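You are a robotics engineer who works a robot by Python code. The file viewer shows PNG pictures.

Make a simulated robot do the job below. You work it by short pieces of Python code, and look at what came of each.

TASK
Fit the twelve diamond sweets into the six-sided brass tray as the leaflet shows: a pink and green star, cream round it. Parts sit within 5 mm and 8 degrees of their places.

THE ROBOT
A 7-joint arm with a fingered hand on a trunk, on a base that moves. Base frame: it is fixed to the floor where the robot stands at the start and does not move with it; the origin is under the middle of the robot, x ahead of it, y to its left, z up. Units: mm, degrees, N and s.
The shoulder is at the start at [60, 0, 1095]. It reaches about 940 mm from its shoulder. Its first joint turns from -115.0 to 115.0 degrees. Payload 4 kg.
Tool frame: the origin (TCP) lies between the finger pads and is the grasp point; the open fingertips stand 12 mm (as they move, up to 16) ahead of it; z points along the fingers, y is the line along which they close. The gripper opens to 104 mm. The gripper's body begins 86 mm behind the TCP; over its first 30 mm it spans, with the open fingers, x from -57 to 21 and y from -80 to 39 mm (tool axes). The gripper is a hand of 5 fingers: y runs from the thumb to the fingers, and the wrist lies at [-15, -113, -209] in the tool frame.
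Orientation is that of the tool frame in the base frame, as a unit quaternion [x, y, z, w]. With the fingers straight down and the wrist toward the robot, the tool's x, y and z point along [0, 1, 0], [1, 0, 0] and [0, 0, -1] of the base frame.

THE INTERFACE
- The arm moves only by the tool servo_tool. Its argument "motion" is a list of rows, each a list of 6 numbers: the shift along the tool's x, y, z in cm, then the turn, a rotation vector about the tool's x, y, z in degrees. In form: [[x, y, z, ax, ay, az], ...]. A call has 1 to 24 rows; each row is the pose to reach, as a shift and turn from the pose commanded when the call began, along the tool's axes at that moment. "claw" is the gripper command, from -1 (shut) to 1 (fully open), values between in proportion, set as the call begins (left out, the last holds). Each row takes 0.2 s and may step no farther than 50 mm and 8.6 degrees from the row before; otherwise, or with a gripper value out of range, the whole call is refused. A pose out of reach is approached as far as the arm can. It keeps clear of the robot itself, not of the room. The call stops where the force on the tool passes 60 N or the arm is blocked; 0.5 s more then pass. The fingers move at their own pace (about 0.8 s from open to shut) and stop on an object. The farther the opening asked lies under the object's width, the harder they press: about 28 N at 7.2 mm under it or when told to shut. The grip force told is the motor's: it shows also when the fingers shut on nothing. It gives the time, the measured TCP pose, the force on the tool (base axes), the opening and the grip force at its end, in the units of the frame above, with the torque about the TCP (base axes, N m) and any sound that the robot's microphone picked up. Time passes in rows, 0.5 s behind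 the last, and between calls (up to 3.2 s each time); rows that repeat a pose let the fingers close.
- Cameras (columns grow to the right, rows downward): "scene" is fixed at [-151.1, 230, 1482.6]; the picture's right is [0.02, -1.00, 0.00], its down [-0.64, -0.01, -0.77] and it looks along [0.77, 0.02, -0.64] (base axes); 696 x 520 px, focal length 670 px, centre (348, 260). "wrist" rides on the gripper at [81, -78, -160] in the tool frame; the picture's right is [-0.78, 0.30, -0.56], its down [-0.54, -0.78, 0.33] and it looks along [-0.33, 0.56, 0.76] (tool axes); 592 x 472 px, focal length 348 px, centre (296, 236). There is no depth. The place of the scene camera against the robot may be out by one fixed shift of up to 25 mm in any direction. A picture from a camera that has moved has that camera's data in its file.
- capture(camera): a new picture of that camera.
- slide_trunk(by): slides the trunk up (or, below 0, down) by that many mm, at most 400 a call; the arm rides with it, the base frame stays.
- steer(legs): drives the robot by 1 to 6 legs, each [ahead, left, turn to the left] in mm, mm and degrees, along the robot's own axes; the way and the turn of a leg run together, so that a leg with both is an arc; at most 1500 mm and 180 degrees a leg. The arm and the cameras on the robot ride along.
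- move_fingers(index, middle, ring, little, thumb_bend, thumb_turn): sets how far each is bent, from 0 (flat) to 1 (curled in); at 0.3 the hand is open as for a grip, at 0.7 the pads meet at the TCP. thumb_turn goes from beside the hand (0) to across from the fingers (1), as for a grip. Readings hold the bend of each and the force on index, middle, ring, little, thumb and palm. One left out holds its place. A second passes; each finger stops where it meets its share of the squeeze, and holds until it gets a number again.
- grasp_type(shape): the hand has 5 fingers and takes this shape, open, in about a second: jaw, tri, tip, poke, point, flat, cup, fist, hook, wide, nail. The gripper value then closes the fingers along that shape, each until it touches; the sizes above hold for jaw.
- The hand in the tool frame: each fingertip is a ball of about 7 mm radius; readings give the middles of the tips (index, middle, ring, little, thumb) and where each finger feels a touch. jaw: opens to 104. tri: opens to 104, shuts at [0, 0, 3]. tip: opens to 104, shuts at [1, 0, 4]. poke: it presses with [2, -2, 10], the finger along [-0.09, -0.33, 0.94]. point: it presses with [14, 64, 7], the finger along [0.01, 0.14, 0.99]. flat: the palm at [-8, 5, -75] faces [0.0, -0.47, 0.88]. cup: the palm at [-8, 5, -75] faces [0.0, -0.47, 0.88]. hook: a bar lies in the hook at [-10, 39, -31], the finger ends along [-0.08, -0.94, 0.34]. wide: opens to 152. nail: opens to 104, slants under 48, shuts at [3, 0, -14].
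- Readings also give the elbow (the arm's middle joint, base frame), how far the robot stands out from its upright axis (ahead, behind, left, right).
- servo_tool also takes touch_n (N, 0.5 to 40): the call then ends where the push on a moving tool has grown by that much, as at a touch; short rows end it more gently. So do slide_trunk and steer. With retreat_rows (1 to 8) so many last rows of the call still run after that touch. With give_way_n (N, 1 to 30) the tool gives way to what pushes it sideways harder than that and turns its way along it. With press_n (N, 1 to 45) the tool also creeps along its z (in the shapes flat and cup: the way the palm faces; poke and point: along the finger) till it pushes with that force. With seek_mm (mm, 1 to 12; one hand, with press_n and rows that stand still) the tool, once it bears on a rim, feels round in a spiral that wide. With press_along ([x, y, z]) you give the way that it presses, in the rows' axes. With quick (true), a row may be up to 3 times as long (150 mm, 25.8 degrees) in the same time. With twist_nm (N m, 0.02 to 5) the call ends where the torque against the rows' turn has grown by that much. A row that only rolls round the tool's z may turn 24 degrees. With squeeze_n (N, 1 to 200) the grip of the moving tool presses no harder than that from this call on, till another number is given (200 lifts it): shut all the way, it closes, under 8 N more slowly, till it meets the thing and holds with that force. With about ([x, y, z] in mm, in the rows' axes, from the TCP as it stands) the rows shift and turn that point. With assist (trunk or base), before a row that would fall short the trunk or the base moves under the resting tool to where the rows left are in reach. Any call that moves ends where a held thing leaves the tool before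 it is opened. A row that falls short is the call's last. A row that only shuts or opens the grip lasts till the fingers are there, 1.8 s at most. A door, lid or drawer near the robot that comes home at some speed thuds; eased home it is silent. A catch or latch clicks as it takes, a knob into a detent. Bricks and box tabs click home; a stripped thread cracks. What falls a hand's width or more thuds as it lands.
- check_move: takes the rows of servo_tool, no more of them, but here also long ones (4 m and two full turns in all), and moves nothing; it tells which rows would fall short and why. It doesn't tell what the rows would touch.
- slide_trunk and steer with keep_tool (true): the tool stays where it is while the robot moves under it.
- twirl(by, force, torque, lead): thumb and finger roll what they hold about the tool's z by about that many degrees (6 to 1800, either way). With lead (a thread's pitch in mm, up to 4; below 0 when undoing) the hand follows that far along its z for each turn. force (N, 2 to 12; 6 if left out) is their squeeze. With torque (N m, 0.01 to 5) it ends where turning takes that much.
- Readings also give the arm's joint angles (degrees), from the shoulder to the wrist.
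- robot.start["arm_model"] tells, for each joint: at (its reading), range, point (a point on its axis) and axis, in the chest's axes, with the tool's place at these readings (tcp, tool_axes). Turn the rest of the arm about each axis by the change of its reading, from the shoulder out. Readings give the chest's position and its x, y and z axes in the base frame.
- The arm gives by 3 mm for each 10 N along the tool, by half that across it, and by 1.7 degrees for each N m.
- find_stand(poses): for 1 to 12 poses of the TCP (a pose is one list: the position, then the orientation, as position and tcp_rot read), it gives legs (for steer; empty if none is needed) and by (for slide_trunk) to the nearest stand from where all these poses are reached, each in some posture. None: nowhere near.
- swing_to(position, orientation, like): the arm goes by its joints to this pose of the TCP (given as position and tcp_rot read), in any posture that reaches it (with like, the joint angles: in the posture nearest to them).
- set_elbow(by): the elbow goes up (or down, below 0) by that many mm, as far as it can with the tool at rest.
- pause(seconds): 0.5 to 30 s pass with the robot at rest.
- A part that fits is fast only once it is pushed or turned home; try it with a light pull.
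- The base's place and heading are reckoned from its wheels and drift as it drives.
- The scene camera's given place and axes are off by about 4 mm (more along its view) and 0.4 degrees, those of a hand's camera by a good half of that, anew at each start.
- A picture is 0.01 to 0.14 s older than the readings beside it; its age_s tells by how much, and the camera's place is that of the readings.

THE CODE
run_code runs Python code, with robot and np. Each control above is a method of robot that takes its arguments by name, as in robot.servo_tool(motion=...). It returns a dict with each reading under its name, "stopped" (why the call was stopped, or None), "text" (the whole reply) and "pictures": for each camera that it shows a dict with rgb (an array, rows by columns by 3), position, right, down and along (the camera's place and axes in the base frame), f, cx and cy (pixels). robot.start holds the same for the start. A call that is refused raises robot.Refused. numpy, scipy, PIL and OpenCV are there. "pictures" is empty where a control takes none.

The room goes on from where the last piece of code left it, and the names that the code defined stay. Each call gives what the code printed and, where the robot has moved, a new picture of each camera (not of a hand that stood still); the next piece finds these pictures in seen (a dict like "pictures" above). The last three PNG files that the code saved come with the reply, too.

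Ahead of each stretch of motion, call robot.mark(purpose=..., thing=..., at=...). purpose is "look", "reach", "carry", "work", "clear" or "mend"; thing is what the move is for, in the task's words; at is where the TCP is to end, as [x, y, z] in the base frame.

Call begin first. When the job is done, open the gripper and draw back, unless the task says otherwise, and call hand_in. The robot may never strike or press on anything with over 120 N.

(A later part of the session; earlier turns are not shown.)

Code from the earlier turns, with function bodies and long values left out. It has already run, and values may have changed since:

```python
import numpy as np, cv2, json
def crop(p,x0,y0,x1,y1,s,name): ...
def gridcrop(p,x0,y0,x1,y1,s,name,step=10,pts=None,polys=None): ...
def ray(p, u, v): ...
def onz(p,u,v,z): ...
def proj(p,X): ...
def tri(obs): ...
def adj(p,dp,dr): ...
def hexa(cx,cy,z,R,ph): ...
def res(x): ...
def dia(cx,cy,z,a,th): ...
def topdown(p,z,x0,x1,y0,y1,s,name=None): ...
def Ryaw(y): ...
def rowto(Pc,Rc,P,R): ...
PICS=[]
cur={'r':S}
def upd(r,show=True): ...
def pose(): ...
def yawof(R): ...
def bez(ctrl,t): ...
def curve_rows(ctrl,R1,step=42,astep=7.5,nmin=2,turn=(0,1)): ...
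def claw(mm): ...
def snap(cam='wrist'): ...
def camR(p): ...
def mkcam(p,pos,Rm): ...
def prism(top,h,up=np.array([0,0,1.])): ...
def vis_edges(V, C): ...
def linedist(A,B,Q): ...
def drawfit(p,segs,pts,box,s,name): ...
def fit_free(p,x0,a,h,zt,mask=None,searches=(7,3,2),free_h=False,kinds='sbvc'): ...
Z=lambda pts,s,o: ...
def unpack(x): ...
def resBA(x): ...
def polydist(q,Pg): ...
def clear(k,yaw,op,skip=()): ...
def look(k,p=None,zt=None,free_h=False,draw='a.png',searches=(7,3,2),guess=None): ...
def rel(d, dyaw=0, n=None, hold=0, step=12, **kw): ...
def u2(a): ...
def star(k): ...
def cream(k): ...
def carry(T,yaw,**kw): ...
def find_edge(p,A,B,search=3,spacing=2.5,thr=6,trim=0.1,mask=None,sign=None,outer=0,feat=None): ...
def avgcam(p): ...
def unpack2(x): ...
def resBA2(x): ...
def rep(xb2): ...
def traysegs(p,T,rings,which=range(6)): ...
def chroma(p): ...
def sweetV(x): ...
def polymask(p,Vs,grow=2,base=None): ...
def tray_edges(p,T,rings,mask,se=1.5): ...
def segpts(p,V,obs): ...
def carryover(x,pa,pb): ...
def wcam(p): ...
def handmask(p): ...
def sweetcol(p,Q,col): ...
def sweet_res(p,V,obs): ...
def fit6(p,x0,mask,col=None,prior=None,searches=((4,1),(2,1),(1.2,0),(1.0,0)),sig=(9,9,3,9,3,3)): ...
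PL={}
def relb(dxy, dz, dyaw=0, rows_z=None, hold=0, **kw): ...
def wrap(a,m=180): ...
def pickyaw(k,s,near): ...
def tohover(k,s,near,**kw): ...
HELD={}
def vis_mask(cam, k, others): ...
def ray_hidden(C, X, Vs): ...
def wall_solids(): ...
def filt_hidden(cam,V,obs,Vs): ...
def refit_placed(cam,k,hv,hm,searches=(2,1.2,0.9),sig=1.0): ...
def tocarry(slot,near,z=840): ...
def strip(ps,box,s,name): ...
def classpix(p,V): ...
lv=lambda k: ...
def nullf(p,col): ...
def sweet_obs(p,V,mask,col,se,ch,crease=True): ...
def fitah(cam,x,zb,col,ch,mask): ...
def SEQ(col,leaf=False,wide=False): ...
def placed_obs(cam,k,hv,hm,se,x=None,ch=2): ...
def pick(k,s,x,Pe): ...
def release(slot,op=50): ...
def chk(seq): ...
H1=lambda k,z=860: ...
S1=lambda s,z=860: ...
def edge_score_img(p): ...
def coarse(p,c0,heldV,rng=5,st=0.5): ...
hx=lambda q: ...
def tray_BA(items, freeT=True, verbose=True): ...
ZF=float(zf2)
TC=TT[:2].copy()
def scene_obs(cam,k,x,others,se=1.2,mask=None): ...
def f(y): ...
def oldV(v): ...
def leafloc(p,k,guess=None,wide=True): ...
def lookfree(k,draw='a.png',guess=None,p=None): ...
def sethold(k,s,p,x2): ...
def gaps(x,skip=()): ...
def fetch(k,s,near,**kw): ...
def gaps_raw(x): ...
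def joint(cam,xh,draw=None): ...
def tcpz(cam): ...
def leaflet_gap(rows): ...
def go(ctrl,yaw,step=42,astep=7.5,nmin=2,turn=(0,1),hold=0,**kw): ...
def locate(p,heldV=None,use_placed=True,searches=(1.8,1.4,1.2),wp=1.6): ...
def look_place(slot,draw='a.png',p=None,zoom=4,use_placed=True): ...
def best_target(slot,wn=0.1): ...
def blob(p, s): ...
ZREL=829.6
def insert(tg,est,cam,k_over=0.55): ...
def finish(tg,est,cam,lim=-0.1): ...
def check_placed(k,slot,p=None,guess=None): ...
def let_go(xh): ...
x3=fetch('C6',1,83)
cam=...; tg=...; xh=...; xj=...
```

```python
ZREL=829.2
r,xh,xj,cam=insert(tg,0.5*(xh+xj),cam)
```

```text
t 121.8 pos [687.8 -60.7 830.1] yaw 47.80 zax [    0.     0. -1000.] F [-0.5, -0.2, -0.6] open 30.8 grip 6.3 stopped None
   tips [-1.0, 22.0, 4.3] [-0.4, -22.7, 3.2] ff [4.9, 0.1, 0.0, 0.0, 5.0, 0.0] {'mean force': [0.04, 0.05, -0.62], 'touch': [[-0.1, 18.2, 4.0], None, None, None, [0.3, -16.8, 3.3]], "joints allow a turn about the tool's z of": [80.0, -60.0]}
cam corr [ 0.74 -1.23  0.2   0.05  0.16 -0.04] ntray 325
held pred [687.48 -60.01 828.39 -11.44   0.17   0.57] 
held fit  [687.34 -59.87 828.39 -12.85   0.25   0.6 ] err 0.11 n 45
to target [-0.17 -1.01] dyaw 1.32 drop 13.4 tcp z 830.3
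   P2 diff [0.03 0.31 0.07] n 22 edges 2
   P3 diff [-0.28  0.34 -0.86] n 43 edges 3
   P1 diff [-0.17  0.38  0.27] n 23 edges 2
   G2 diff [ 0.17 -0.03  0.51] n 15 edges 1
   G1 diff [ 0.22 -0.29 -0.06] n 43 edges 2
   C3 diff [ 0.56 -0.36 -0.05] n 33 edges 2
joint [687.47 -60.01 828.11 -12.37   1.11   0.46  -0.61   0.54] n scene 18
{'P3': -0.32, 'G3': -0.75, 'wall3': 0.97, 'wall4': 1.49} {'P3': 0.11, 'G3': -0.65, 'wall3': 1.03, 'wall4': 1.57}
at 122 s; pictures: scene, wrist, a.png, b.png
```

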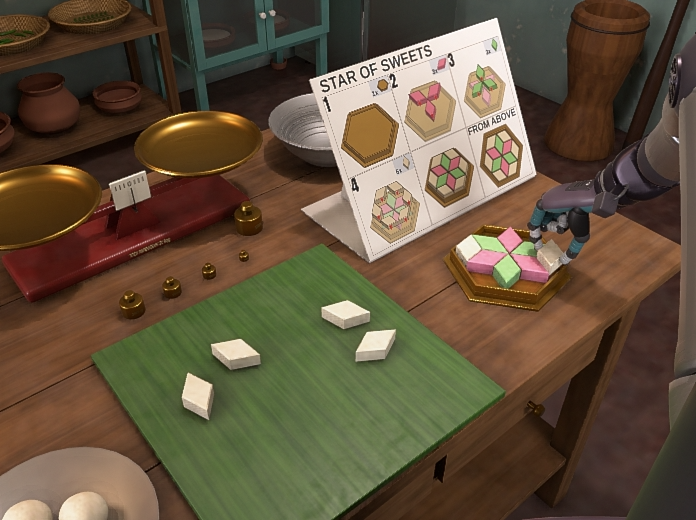

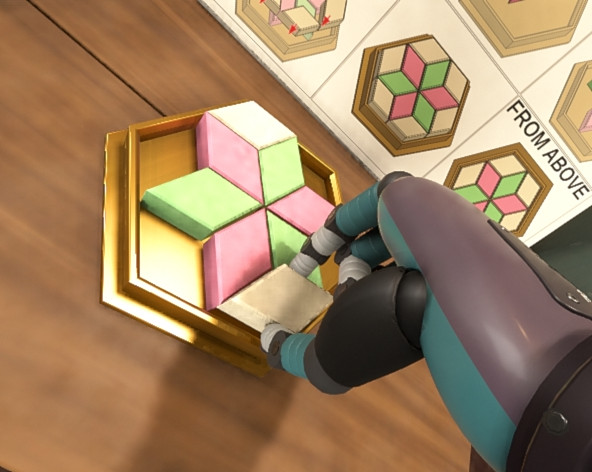

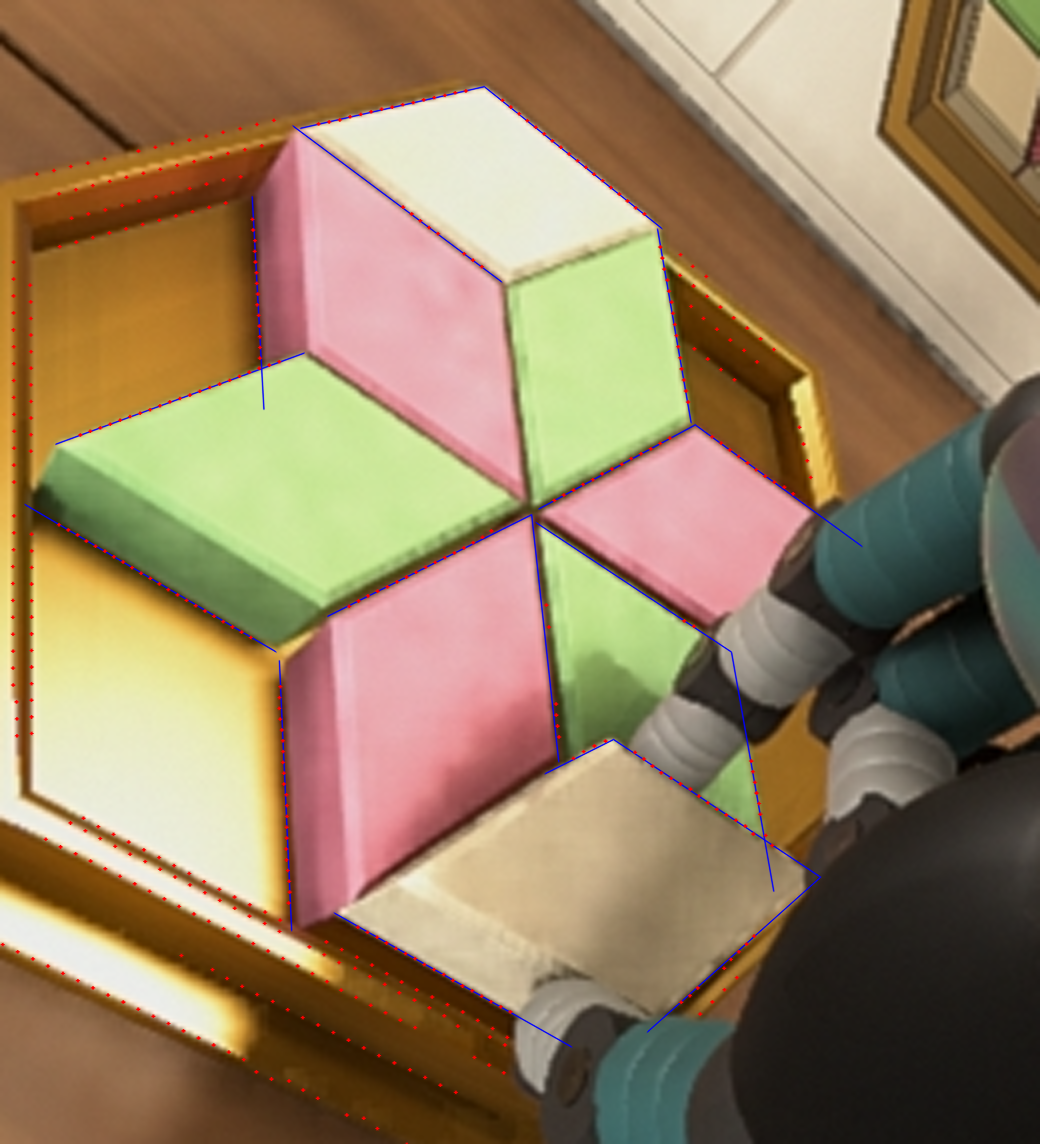

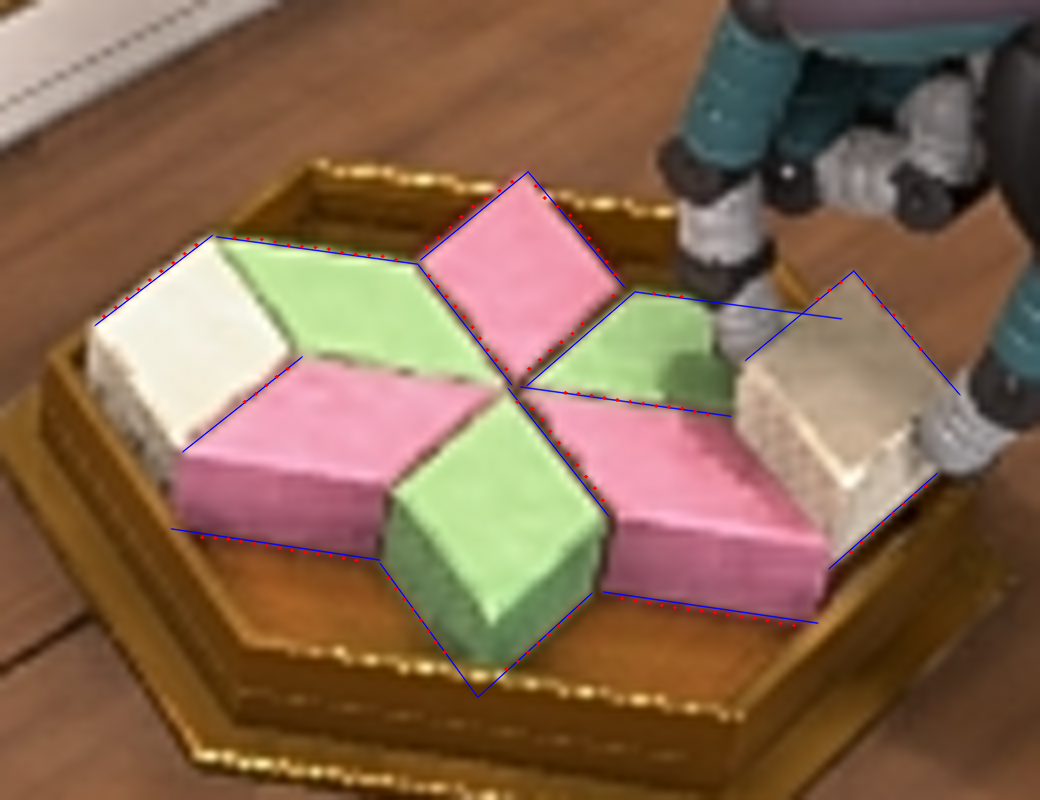

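```python
let_go(0.5*(xh+xj))
```

```text
t 123.5 pos [687.8 -60.7 830.3] yaw 47.80 zax [    0.     0. -1000.] F [-0.8, 1.3, 1.0] open 44.3 grip 0.0 stopped None
   tips [0.7, 28.7, 4.6] [0.2, -29.6, 3.6] ff [0.1, 0.0, 0.1, 0.1, 0.0, 0.0] {'mean force': [0.08, 0.07, -0.19], "joints allow a turn about the tool's z of": [80.0, -60.0]}
cam corr [ 0.73 -1.34  0.18  0.09  0.15 -0.03]
   P2 seen [688.41  35.75 108.3 ] diff [0.02 0.25 0.22] n 15 edges 2 err 0.14
   P3 seen [675.52 -25.97 227.8 ] diff [-0.39  0.26 -0.66] n 54 edges 4 err 0.15
   P1 seen [735.55  -5.71 348.93] diff [-0.15  0.39  0.13] n 20 edges 2 err 0.12
   G2 seen [723.34  27.95  48.82] diff [ 0.24 -0.04  0.38] n 14 edges 1 err 0.08
   G3 seen [711.36 -34.8  108.01] diff [ 0.31 -0.3  -0.99] n 17 edges 2 err 0.10
   G1 seen [664.45   9.16 168.79] diff [ 0.21 -0.23 -0.  ] n 43 edges 2 err 0.07
   C3 seen [712.97  61.74 168.32] diff [ 0.47 -0.36  0.02] n 27 edges 2 err 0.03
   C6 seen [687.52 -60.34 -12.61] diff [ 0.12 -0.4   0.  ] n 18 edges 1 err 0.05
{'P3': 0.31, 'G3': -0.49, 'wall3': 0.78, 'wall4': 1.11}
at 123 s; pictures: scene, wrist, b.png, c.png
```

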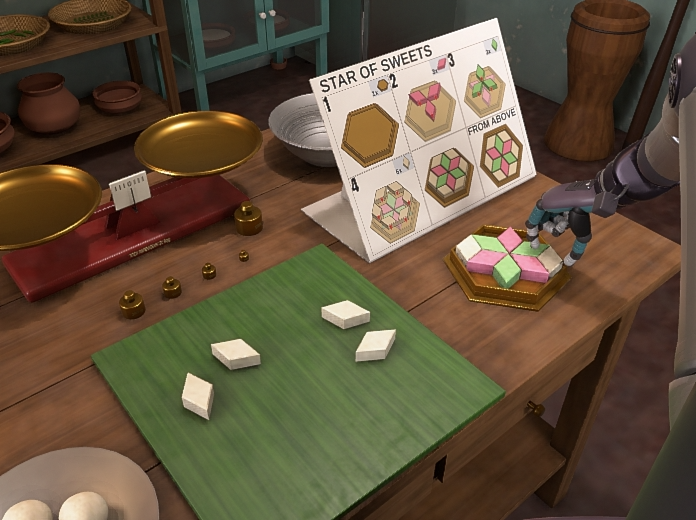

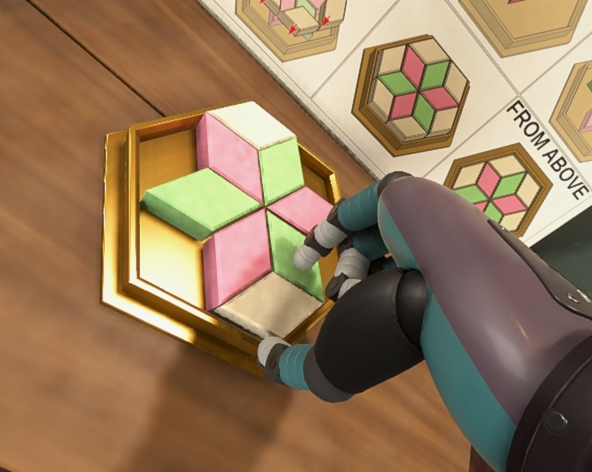

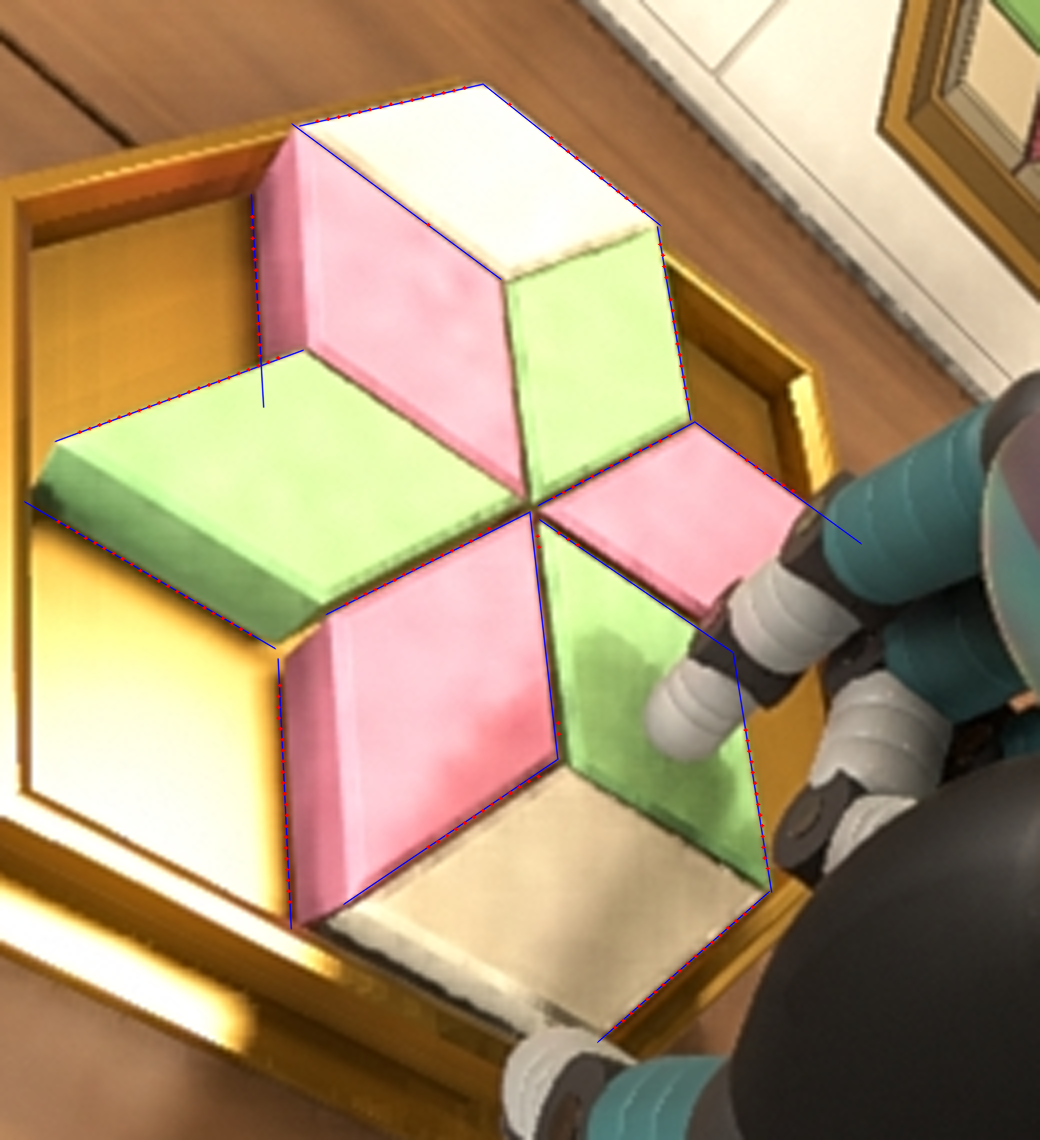

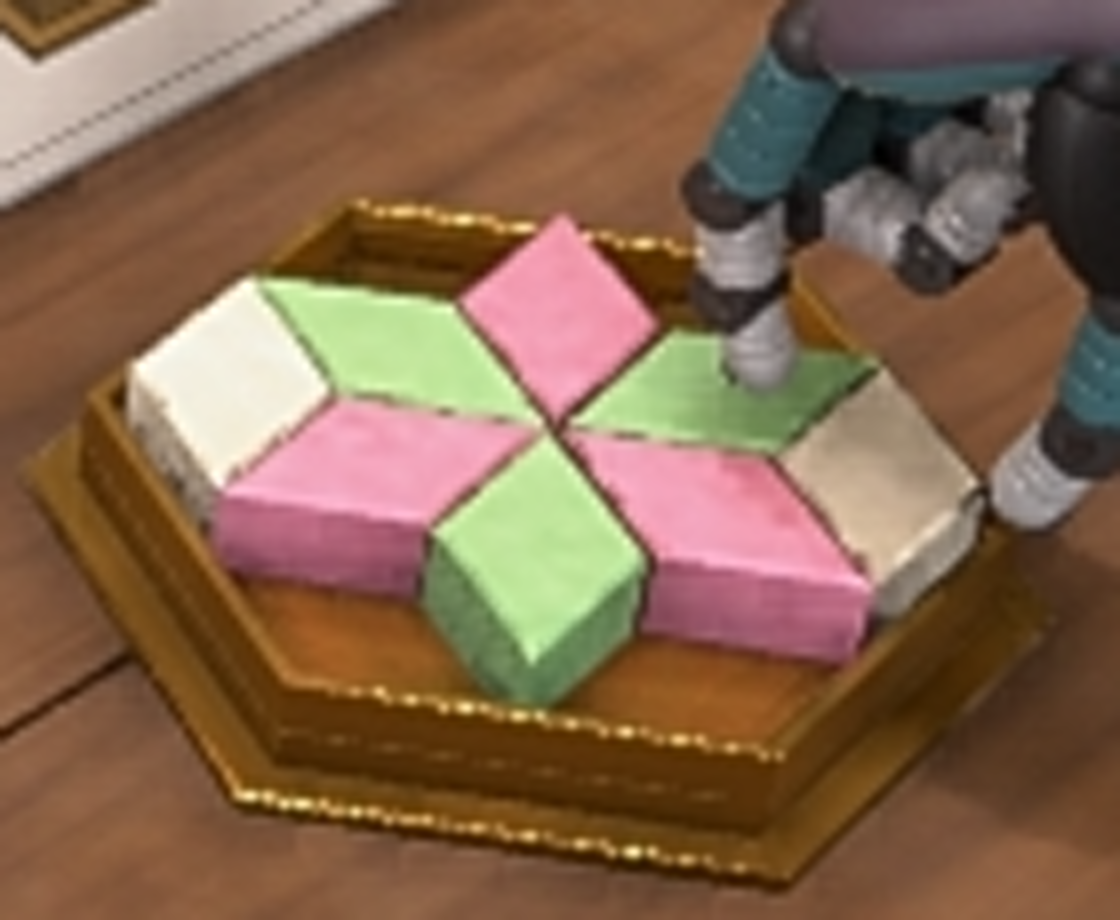

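```python
PL['C6'][[0,1,3]]=[687.3,-60.6,167.8];PL['C3'][[0,1,3]]=[712.75,62.0,168.3];PL['G3'][[0,1,3]]=[711.25,-34.45,108.7];PL['P3'][[0,1,3]]=[675.7,-26.15,228.3];PL['G1'][[0,1]]=[664.3,9.3]
x3=fetch('C4',-1,16)
if x3 is not None:
    slot=cream(2);tg=best_target(slot);print(tg,gaps(tg))
    r=tocarry(tg,-11.5,z=842)
    xh,cam,p=look_place(tg,draw='b.png');xj=joint(cam,xh,'c.png')
```

```text
C4 yaw 16.6 clear [(np.float64(78.4), 'C5'), (np.float64(34.4), 'C5')]
t 127.9 pos [485.9 402.3 835.7] yaw 16.83 zax [   -1.    -2. -1000.] F [-1.0, -0.5, -0.6] open 49.0 grip 0.0 stopped None
   tips [-0.7, 31.7, 3.6] [-0.2, -32.7, 2.8] ff [0.0, 0.1, 0.0, 0.0, 0.0, 0.0] {"joints allow a turn about the tool's z of": [0.0, 0.0]}
   joints [-80.3, 61.3, -47.5, 93.4, -110.1, -15.4, 161.1] rows 17 leaflet gap 118
C4 fit [486.59 402.8   76.17] err 0.23 n 101 moved [-0.39 -0.12 -0.47] cam [0.22 0.18 0.67] sd 0.33 ['C2', 'C4', 'C5'] TCP [486.13 403.03 836.55] in tool [-0.33  0.41 23.25]
descent [  1.22  -0.32 -23.25] dyaw -0.4
t 129.3 pos [486.4 401.3 815.5] yaw 16.26 zax [   -4.    -2. -1000.] F [-0.4, -1.5, 0.3] open 49.0 grip 0.1 stopped None
   tips [-0.7, 31.7, 3.6] [-0.2, -32.7, 2.8] ff [0.1, 0.1, 0.0, 0.1, 0.0, 0.0] {"joints allow a turn about the tool's z of": [0.0, 0.0]}
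C4 fit [486.62 402.86  76.88] err 0.21 n 110 moved [-0.36 -0.06  0.24] cam [ 0.09 -0.02 -0.01] sd 0.29 ['C4', 'C5'] TCP [486.9 401.4 815. ] in tool [1.48 0.14 1.7 ]
NOT AS EXPECTED
at 129 s; pictures: scene, wrist, a.png
```

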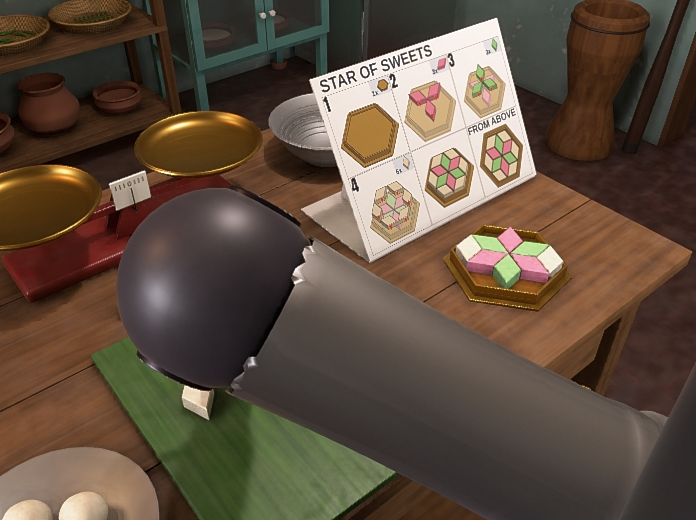

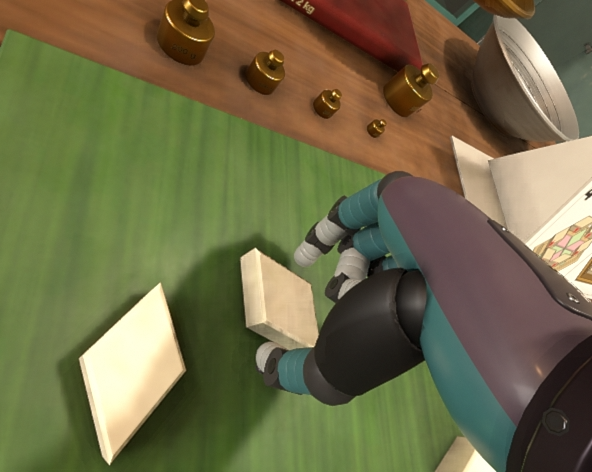

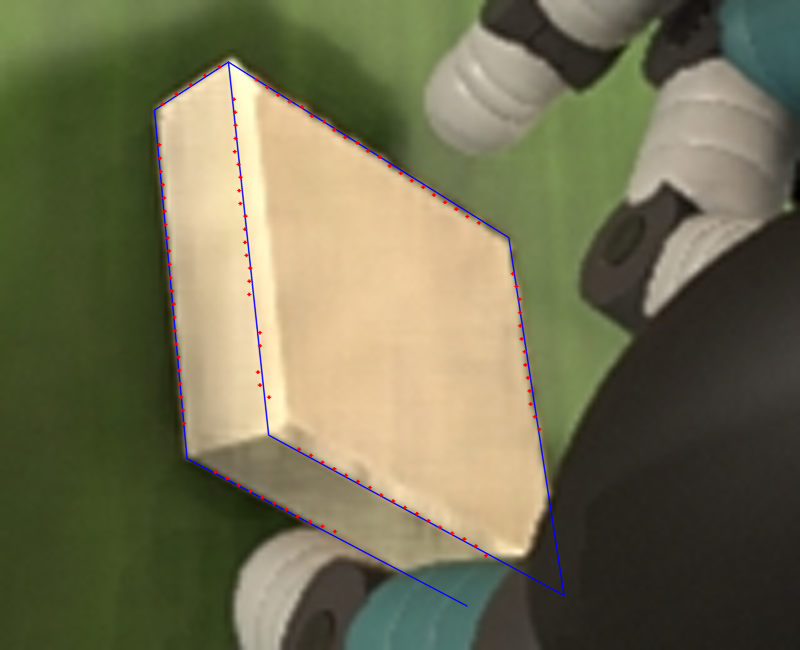

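```python
print(cur['r']['elbow'])
def regrip(k,s):
    x2,e,n,cam,Pe2=lookfree(k,p=PICS[-1]);P,R=pose();d=x2[:3]-R@np.array([0.3,-0.7,0])-Pe2
    r=relb(d[:2]*0.6,d[2],0,[1])
    x2,e,n,cam,Pe2=lookfree(k)
    if (pose()[1].T@(x2[:3]-Pe2))[2]<1.2:
        r=upd(robot.servo_tool(motion=[[0]*6],claw=-1,squeeze_n=6))
        return sethold(k,s,snap(),x2)
x3=regrip('C4',-1)
slot=cream(2);tg=best_target(slot);print(tg,gaps(tg))
P,R=pose();Tg=np.r_[tg[:2],842]
print(robot.check_move(motion=curve_rows([P+[0,0,40],P+[0,0,85],Tg+[0,0,45],Tg],Ryaw(-11.5),turn=(0.12,0.92)))['text'])
```

```text
[123.5, 305.4, 1257.8]
C4 fit [486.62 402.86  76.88] err 0.21 n 110 moved [-0.35 -0.06  0.24] cam [ 0.09 -0.02 -0.01] sd 0.29 ['C4', 'C5'] TCP [486.9  401.41 815.  ] in tool [1.48 0.14 1.7 ]
t 129.9 pos [488.7 402.2 813.5] yaw 16.26 zax [   -4.     1. -1000.] F [-0.7, -0.5, -0.2] open 49.0 grip 0.1 stopped None
   tips [-0.7, 31.7, 3.6] [-0.2, -32.7, 2.8] ff [0.1, 0.0, 0.0, 0.0, 0.0, 0.0] {"joints allow a turn about the tool's z of": [0.0, 0.0]}
C4 fit [486.73 402.87  76.6 ] err 0.20 n 103 moved [-0.24 -0.05 -0.04] cam [-0.91  0.14 -0.2 ] sd 0.29 ['C4', 'C5'] TCP [486.97 402.59 812.76] in tool [ 0.33 -0.15 -0.54]
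t 131.5 pos [488.5 402.3 813.2] yaw 16.26 zax [   -4.    -2. -1000.] F [-0.4, -0.7, 0.6] open 30.8 grip 5.8 stopped None
   tips [0.3, 21.0, 5.0] [0.0, -24.3, 3.0] ff [5.7, 0.0, 0.0, 0.0, 5.8, 0.0] {'mean force': [0.28, 0.03, -0.14], 'touch': [[-0.1, 16.3, 3.2], None, None, None, [0.5, -19.6, 2.8]], "joints allow a turn about the tool's z of": [0.0, 0.0]}
C4 fit [486.51 402.63  75.77] err 0.22 n 79 moved [-0.46 -0.3  -0.87] cam [-0.81 -0.03 -0.21] sd 0.29 ['C4', 'C5'] TCP [486.95 402.3  812.6 ] in tool [ 0.44 -0.33 -0.7 ]
   rel yaw -0.49
[653.08  42.92 228.47] {'P2': 0.85, 'G1': 0.22, 'C3': 1.91, 'wall1': 0.2, 'wall2': 0.26}
every row is in reach
fingertips at the last pose, as now bent (base frame): [[673.0, 39.0, 838.0], [646.0, 36.0, 895.0], [640.0, 19.0, 903.0], [637.0, 9.0, 909.0], [629.0, 47.0, 839.0]]
at 132 s; pictures: scene, wrist, a.png
```

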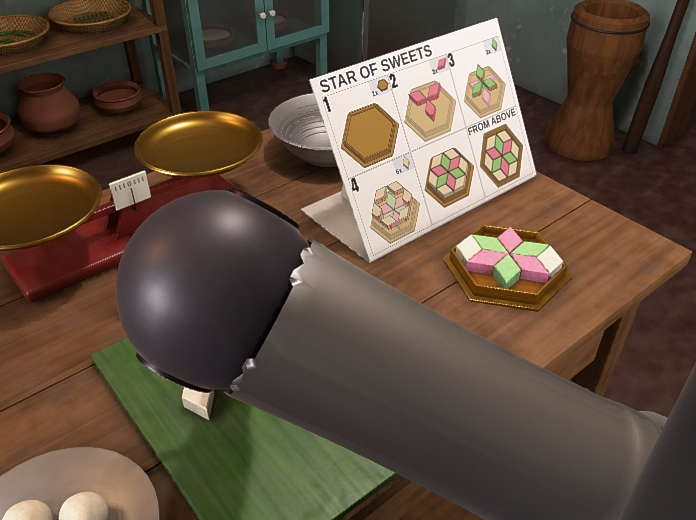

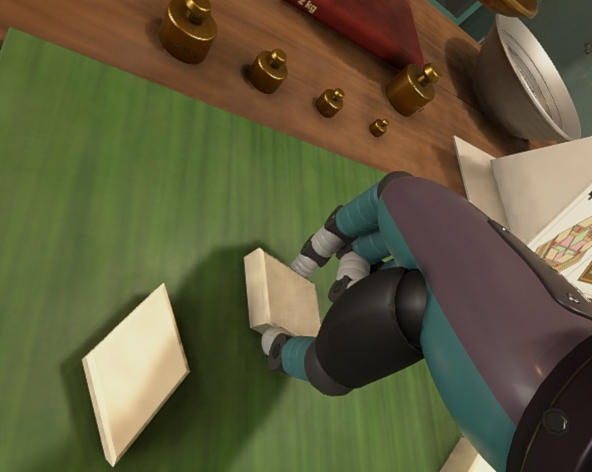

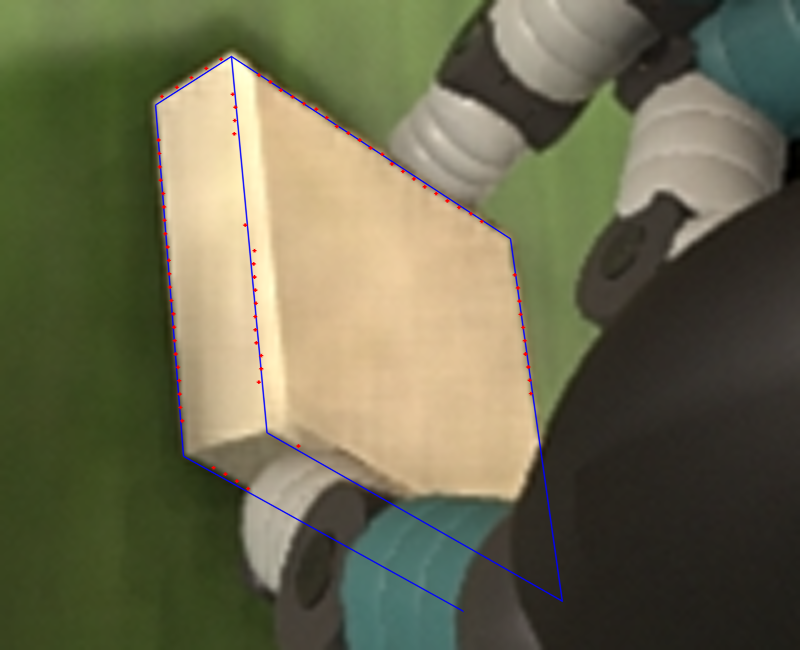

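```python
r=tocarry(tg,-11.5,z=843);print(cur['r']['elbow'])
xh,cam,p=look_place(tg,draw='b.png');xj=joint(cam,xh,'c.png')
```

```text
t 134.9 pos [654.1  42.7 843.2] yaw -10.87 zax [    6.    -1. -1000.] F [0.0, 0.2, -0.5] open 30.7 grip 6.0 stopped None
   tips [0.3, 21.0, 5.0] [0.0, -24.3, 3.0] ff [5.8, 0.0, 0.1, 0.0, 5.8, 0.0] {'touch': [[0.3, 16.1, 4.1], None, None, None, [0.3, -18.4, 3.4]], "joints allow a turn about the tool's z of": [0.0, -160.0]}
   joints [-34.8, 57.9, -41.9, 93.1, -92.1, -16.1, 128.6] rows 14 leaflet gap 111
[304.7, 169.6, 1281.7]
cam corr [-0.02 -0.89 -1.05  0.02 -0.   -0.01] ntray 205
held pred [653.59  42.24 842.76  48.48  -0.03  -0.51] 
held fit  [653.96  41.76 841.69  49.17  -0.27  -1.11] err 0.25 n 56
to target [-0.88  1.16] dyaw -0.71 drop 26.7 tcp z 842.1
   P2 diff [0.17 0.34 0.37] n 11 edges 2
   G2 diff [-0.03 -0.53  0.24] n 17 edges 2
   C3 diff [-0.02 -0.02 -0.12] n 14 edges 1
joint [654.13  42.11 841.86  48.71  -1.83  -0.56  -0.7    0.13] n scene 24
at 135 s; pictures: scene, wrist, b.png, c.png
```

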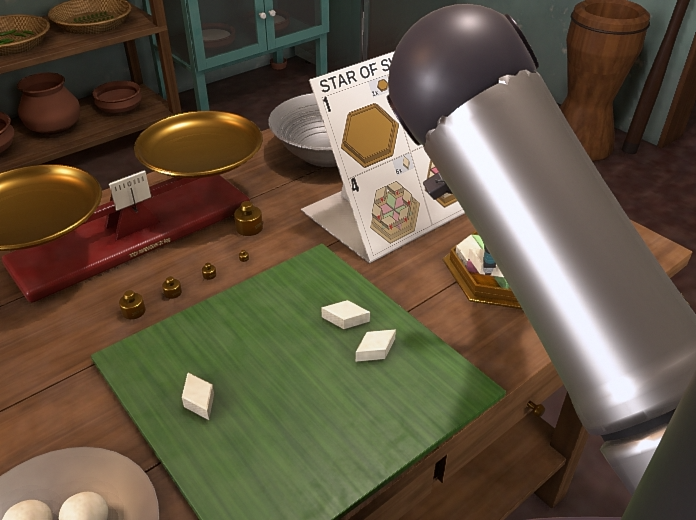

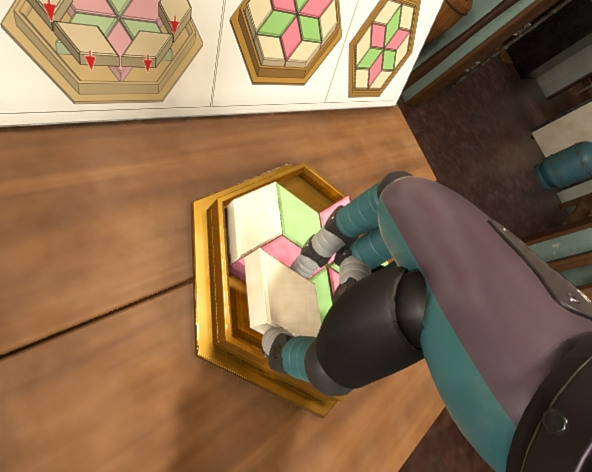

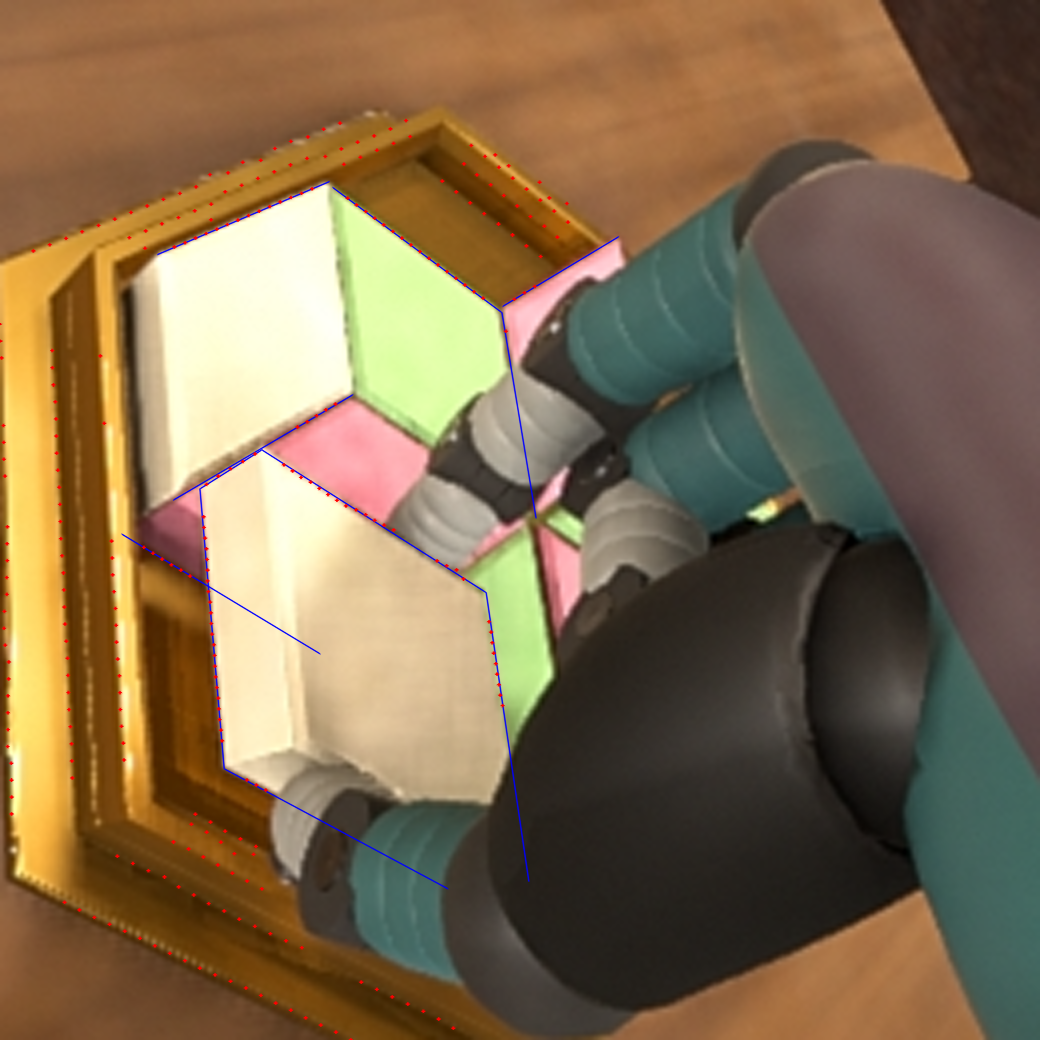

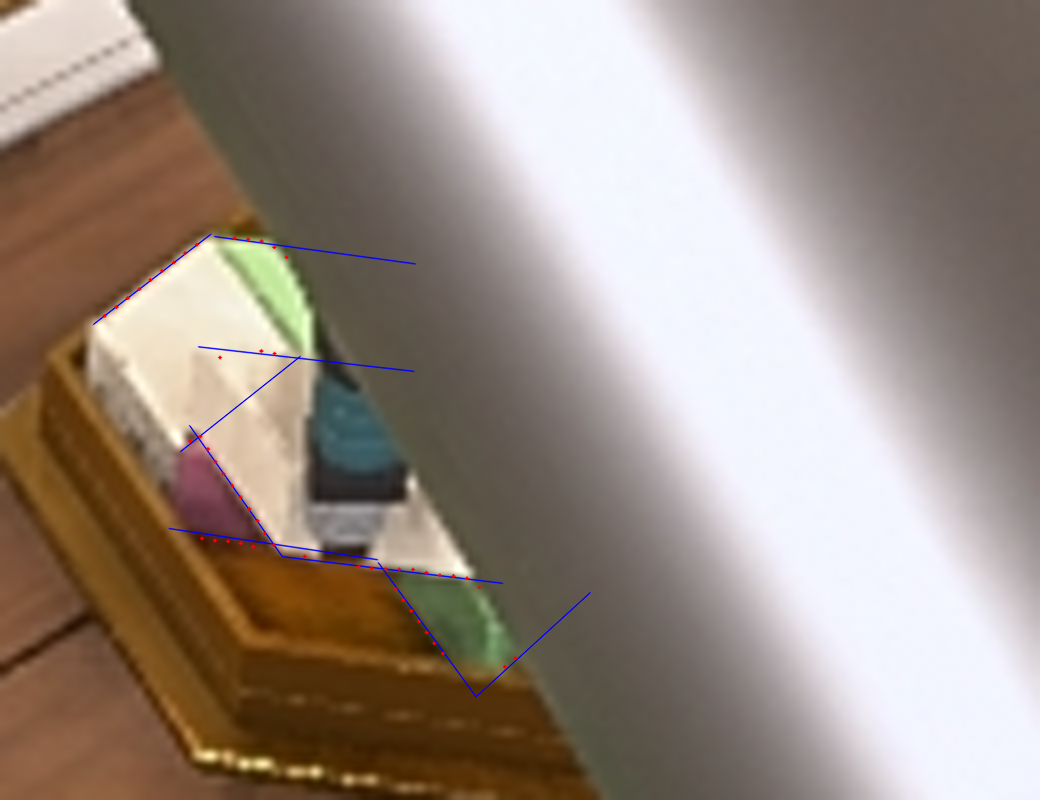

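```python
est=np.array([653.85,42.1,842.3,48.8,-0.5,-0.5])
r,xh,xj,cam=insert(tg,est,cam)
```

```text
t 136.7 pos [652.8  42.6 829.8] yaw -11.61 zax [    6.    -1. -1000.] F [0.1, 0.1, -0.3] open 31.2 grip 5.8 stopped None
   tips [0.3, 21.0, 5.0] [0.0, -24.3, 3.0] ff [5.9, 0.1, 0.0, 0.0, 5.8, 0.0] {'mean force': [-0.34, -0.13, -0.2], 'touch': [[0.3, 17.2, 4.2], None, None, None, [0.4, -18.8, 3.3]], "joints allow a turn about the tool's z of": [0.0, 0.0]}
cam corr [-0.9   0.18  1.    0.01  0.01  0.06] ntray 177
held pred [651.33  43.44 831.03  48.3   -0.52  -0.36] 
held fit  [651.48  43.39 830.89  48.68  -0.55  -0.55] err 0.17 n 57
to target [ 1.6  -0.47] dyaw -0.21 drop 15.9 tcp z 831.0
   G2 diff [ 0.12 -0.02  0.24] n 17 edges 1
   C3 diff [-0.08 -0.09 -0.15] n 14 edges 1
joint [651.72  43.21 830.58  48.94  -0.31  -0.46  -0.68  -0.08] n scene 26
{'P2': 2.48, 'G1': 1.22, 'C3': 3.68, 'wall1': -0.86, 'wall2': -1.44} {'P2': 2.16, 'G1': 0.92, 'C3': 3.55, 'wall1': -0.76, 'wall2': -1.21}
at 137 s; pictures: scene, wrist, a.png, b.png
```

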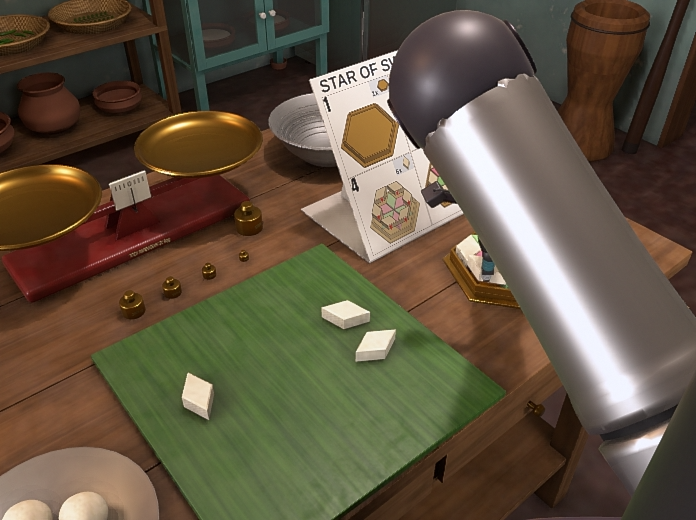

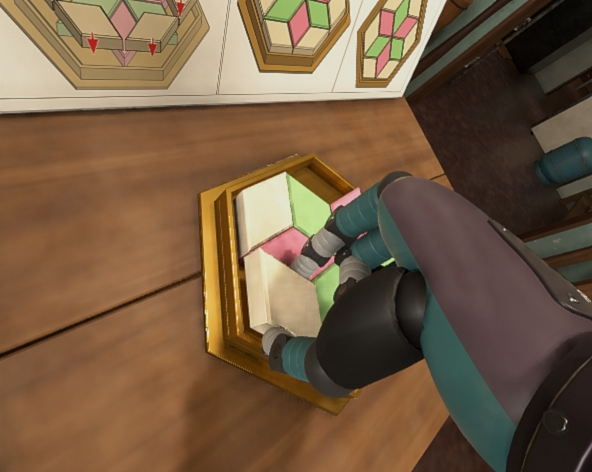

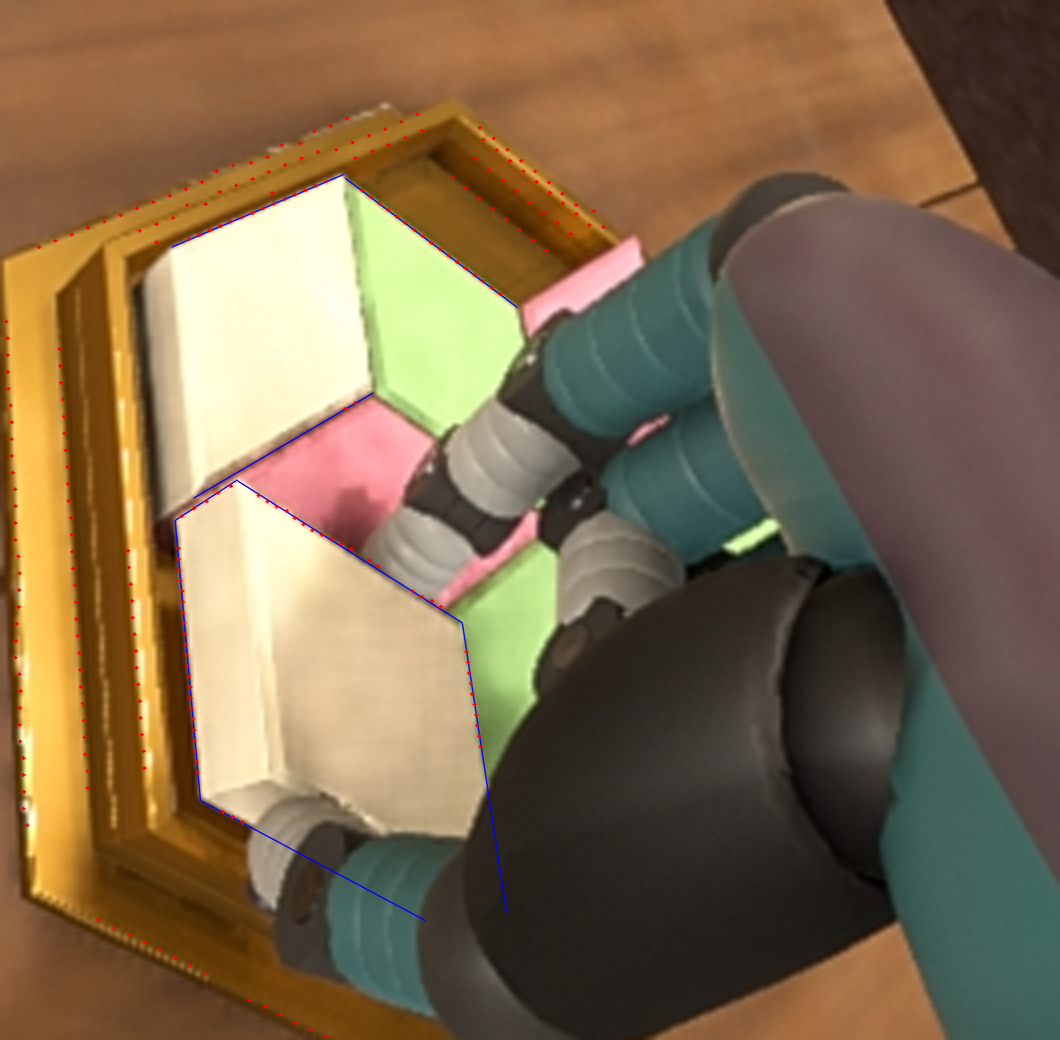

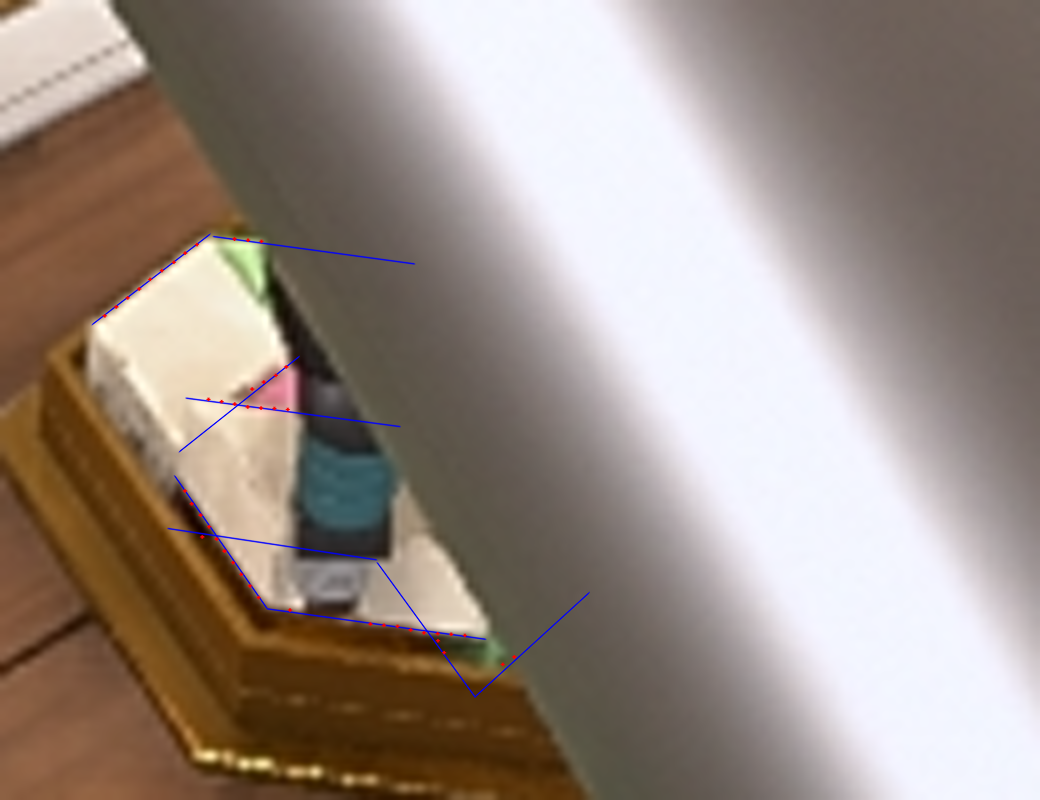

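```python
def snug(tg,est,cam,push=0.6,gain=0.8,dz=None):
    HELD.update(x=est.copy(),cam=cam)
    aim=tg[:2]+push*(TC-tg[:2])/np.linalg.norm(TC-tg[:2])
    r=relb((aim-est[:2])*gain,(ZREL+0.3-tcpz(cam)) if dz is None else dz,wrap(tg[2]-est[3])*0.9,[0.5,1],touch_n=2,hold=2)
    xh,cam,p=look_place(tg);xj=joint(cam,xh);x=0.5*(xh+xj);g=gaps(x[[0,1,3]]);print(g)
    ok=min(v for k,v in g.items() if k[0]=='w')>0.1 and min(g.values())>-1.0 and r['mean force'][2]<0.4
    if ok: let_go(x)
    return ok,x,cam
ok,xh,cam=snug(tg,0.5*(xh+xj),cam,dz=-1.1)
```

```text
t 137.7 pos [654.7  41.9 830.4] yaw -11.61 zax [    6.    -1. -1000.] F [0.0, -0.1, 0.7] open 31.5 grip 6.0 stopped None
   tips [0.3, 21.0, 5.0] [0.0, -24.3, 3.0] ff [5.8, 0.1, 0.1, 0.2, 5.8, 0.0] {'mean force': [-0.04, 0.05, -0.26], 'touch': [[-0.3, 17.2, 3.5], None, None, None, [0.0, -19.2, 3.5]], "joints allow a turn about the tool's z of": [0.0, 0.0]}
cam corr [-1.15 -0.54 -0.11  0.02  0.01  0.02] ntray 188
held pred [653.    41.76 829.6   48.95  -0.47  -0.57] 
held fit  [653.02  41.82 829.55  48.9   -0.49  -0.71] err 0.16 n 60
to target [0.06 1.09] dyaw -0.43 drop 14.6 tcp z 829.7
   G2 diff [ 0.11 -0.02  0.34] n 17 edges 1
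   C3 diff [-0.06 -0.07  0.06] n 15 edges 1
joint [653.12  41.82 829.63  48.97  -0.25  -0.26  -0.74  -0.03] n scene 27
{'P2': 0.56, 'G1': -0.83, 'C3': 2.03, 'wall1': 0.99, 'wall2': 0.39}
t 139.2 pos [653.7  40.8 828.4] yaw -11.61 zax [    6.    -1. -1000.] F [-0.5, -0.1, -0.4] open 44.7 grip 0.0 stopped None
   tips [0.2, 29.1, 4.5] [0.0, -29.9, 3.0] ff [0.0, 0.0, 0.0, 0.0, 0.0, 0.0] {'mean force': [0.08, -0.13, 0.0], "joints allow a turn about the tool's z of": [0.0, 0.0]}
cam corr [-1.5  -0.02  0.86  0.01  0.01  0.03]
   G2 seen [723.2   27.97  48.71] diff [ 0.1  -0.02  0.27] n 17 edges 1 err 0.02
   C3 seen [712.68  61.92 168.43] diff [-0.07 -0.08  0.13] n 15 edges 1 err 0.03
   C4 seen [653.33  41.78  51.6 ] diff [ 0.26 -0.04  2.66] n 14 edges 1 err 0.24
{'P2': -0.15, 'G1': -2.34, 'C3': 3.14, 'wall1': -0.28, 'wall2': 0.21}
at 139 s; pictures: scene, wrist, a.png, b.png, c.png
```

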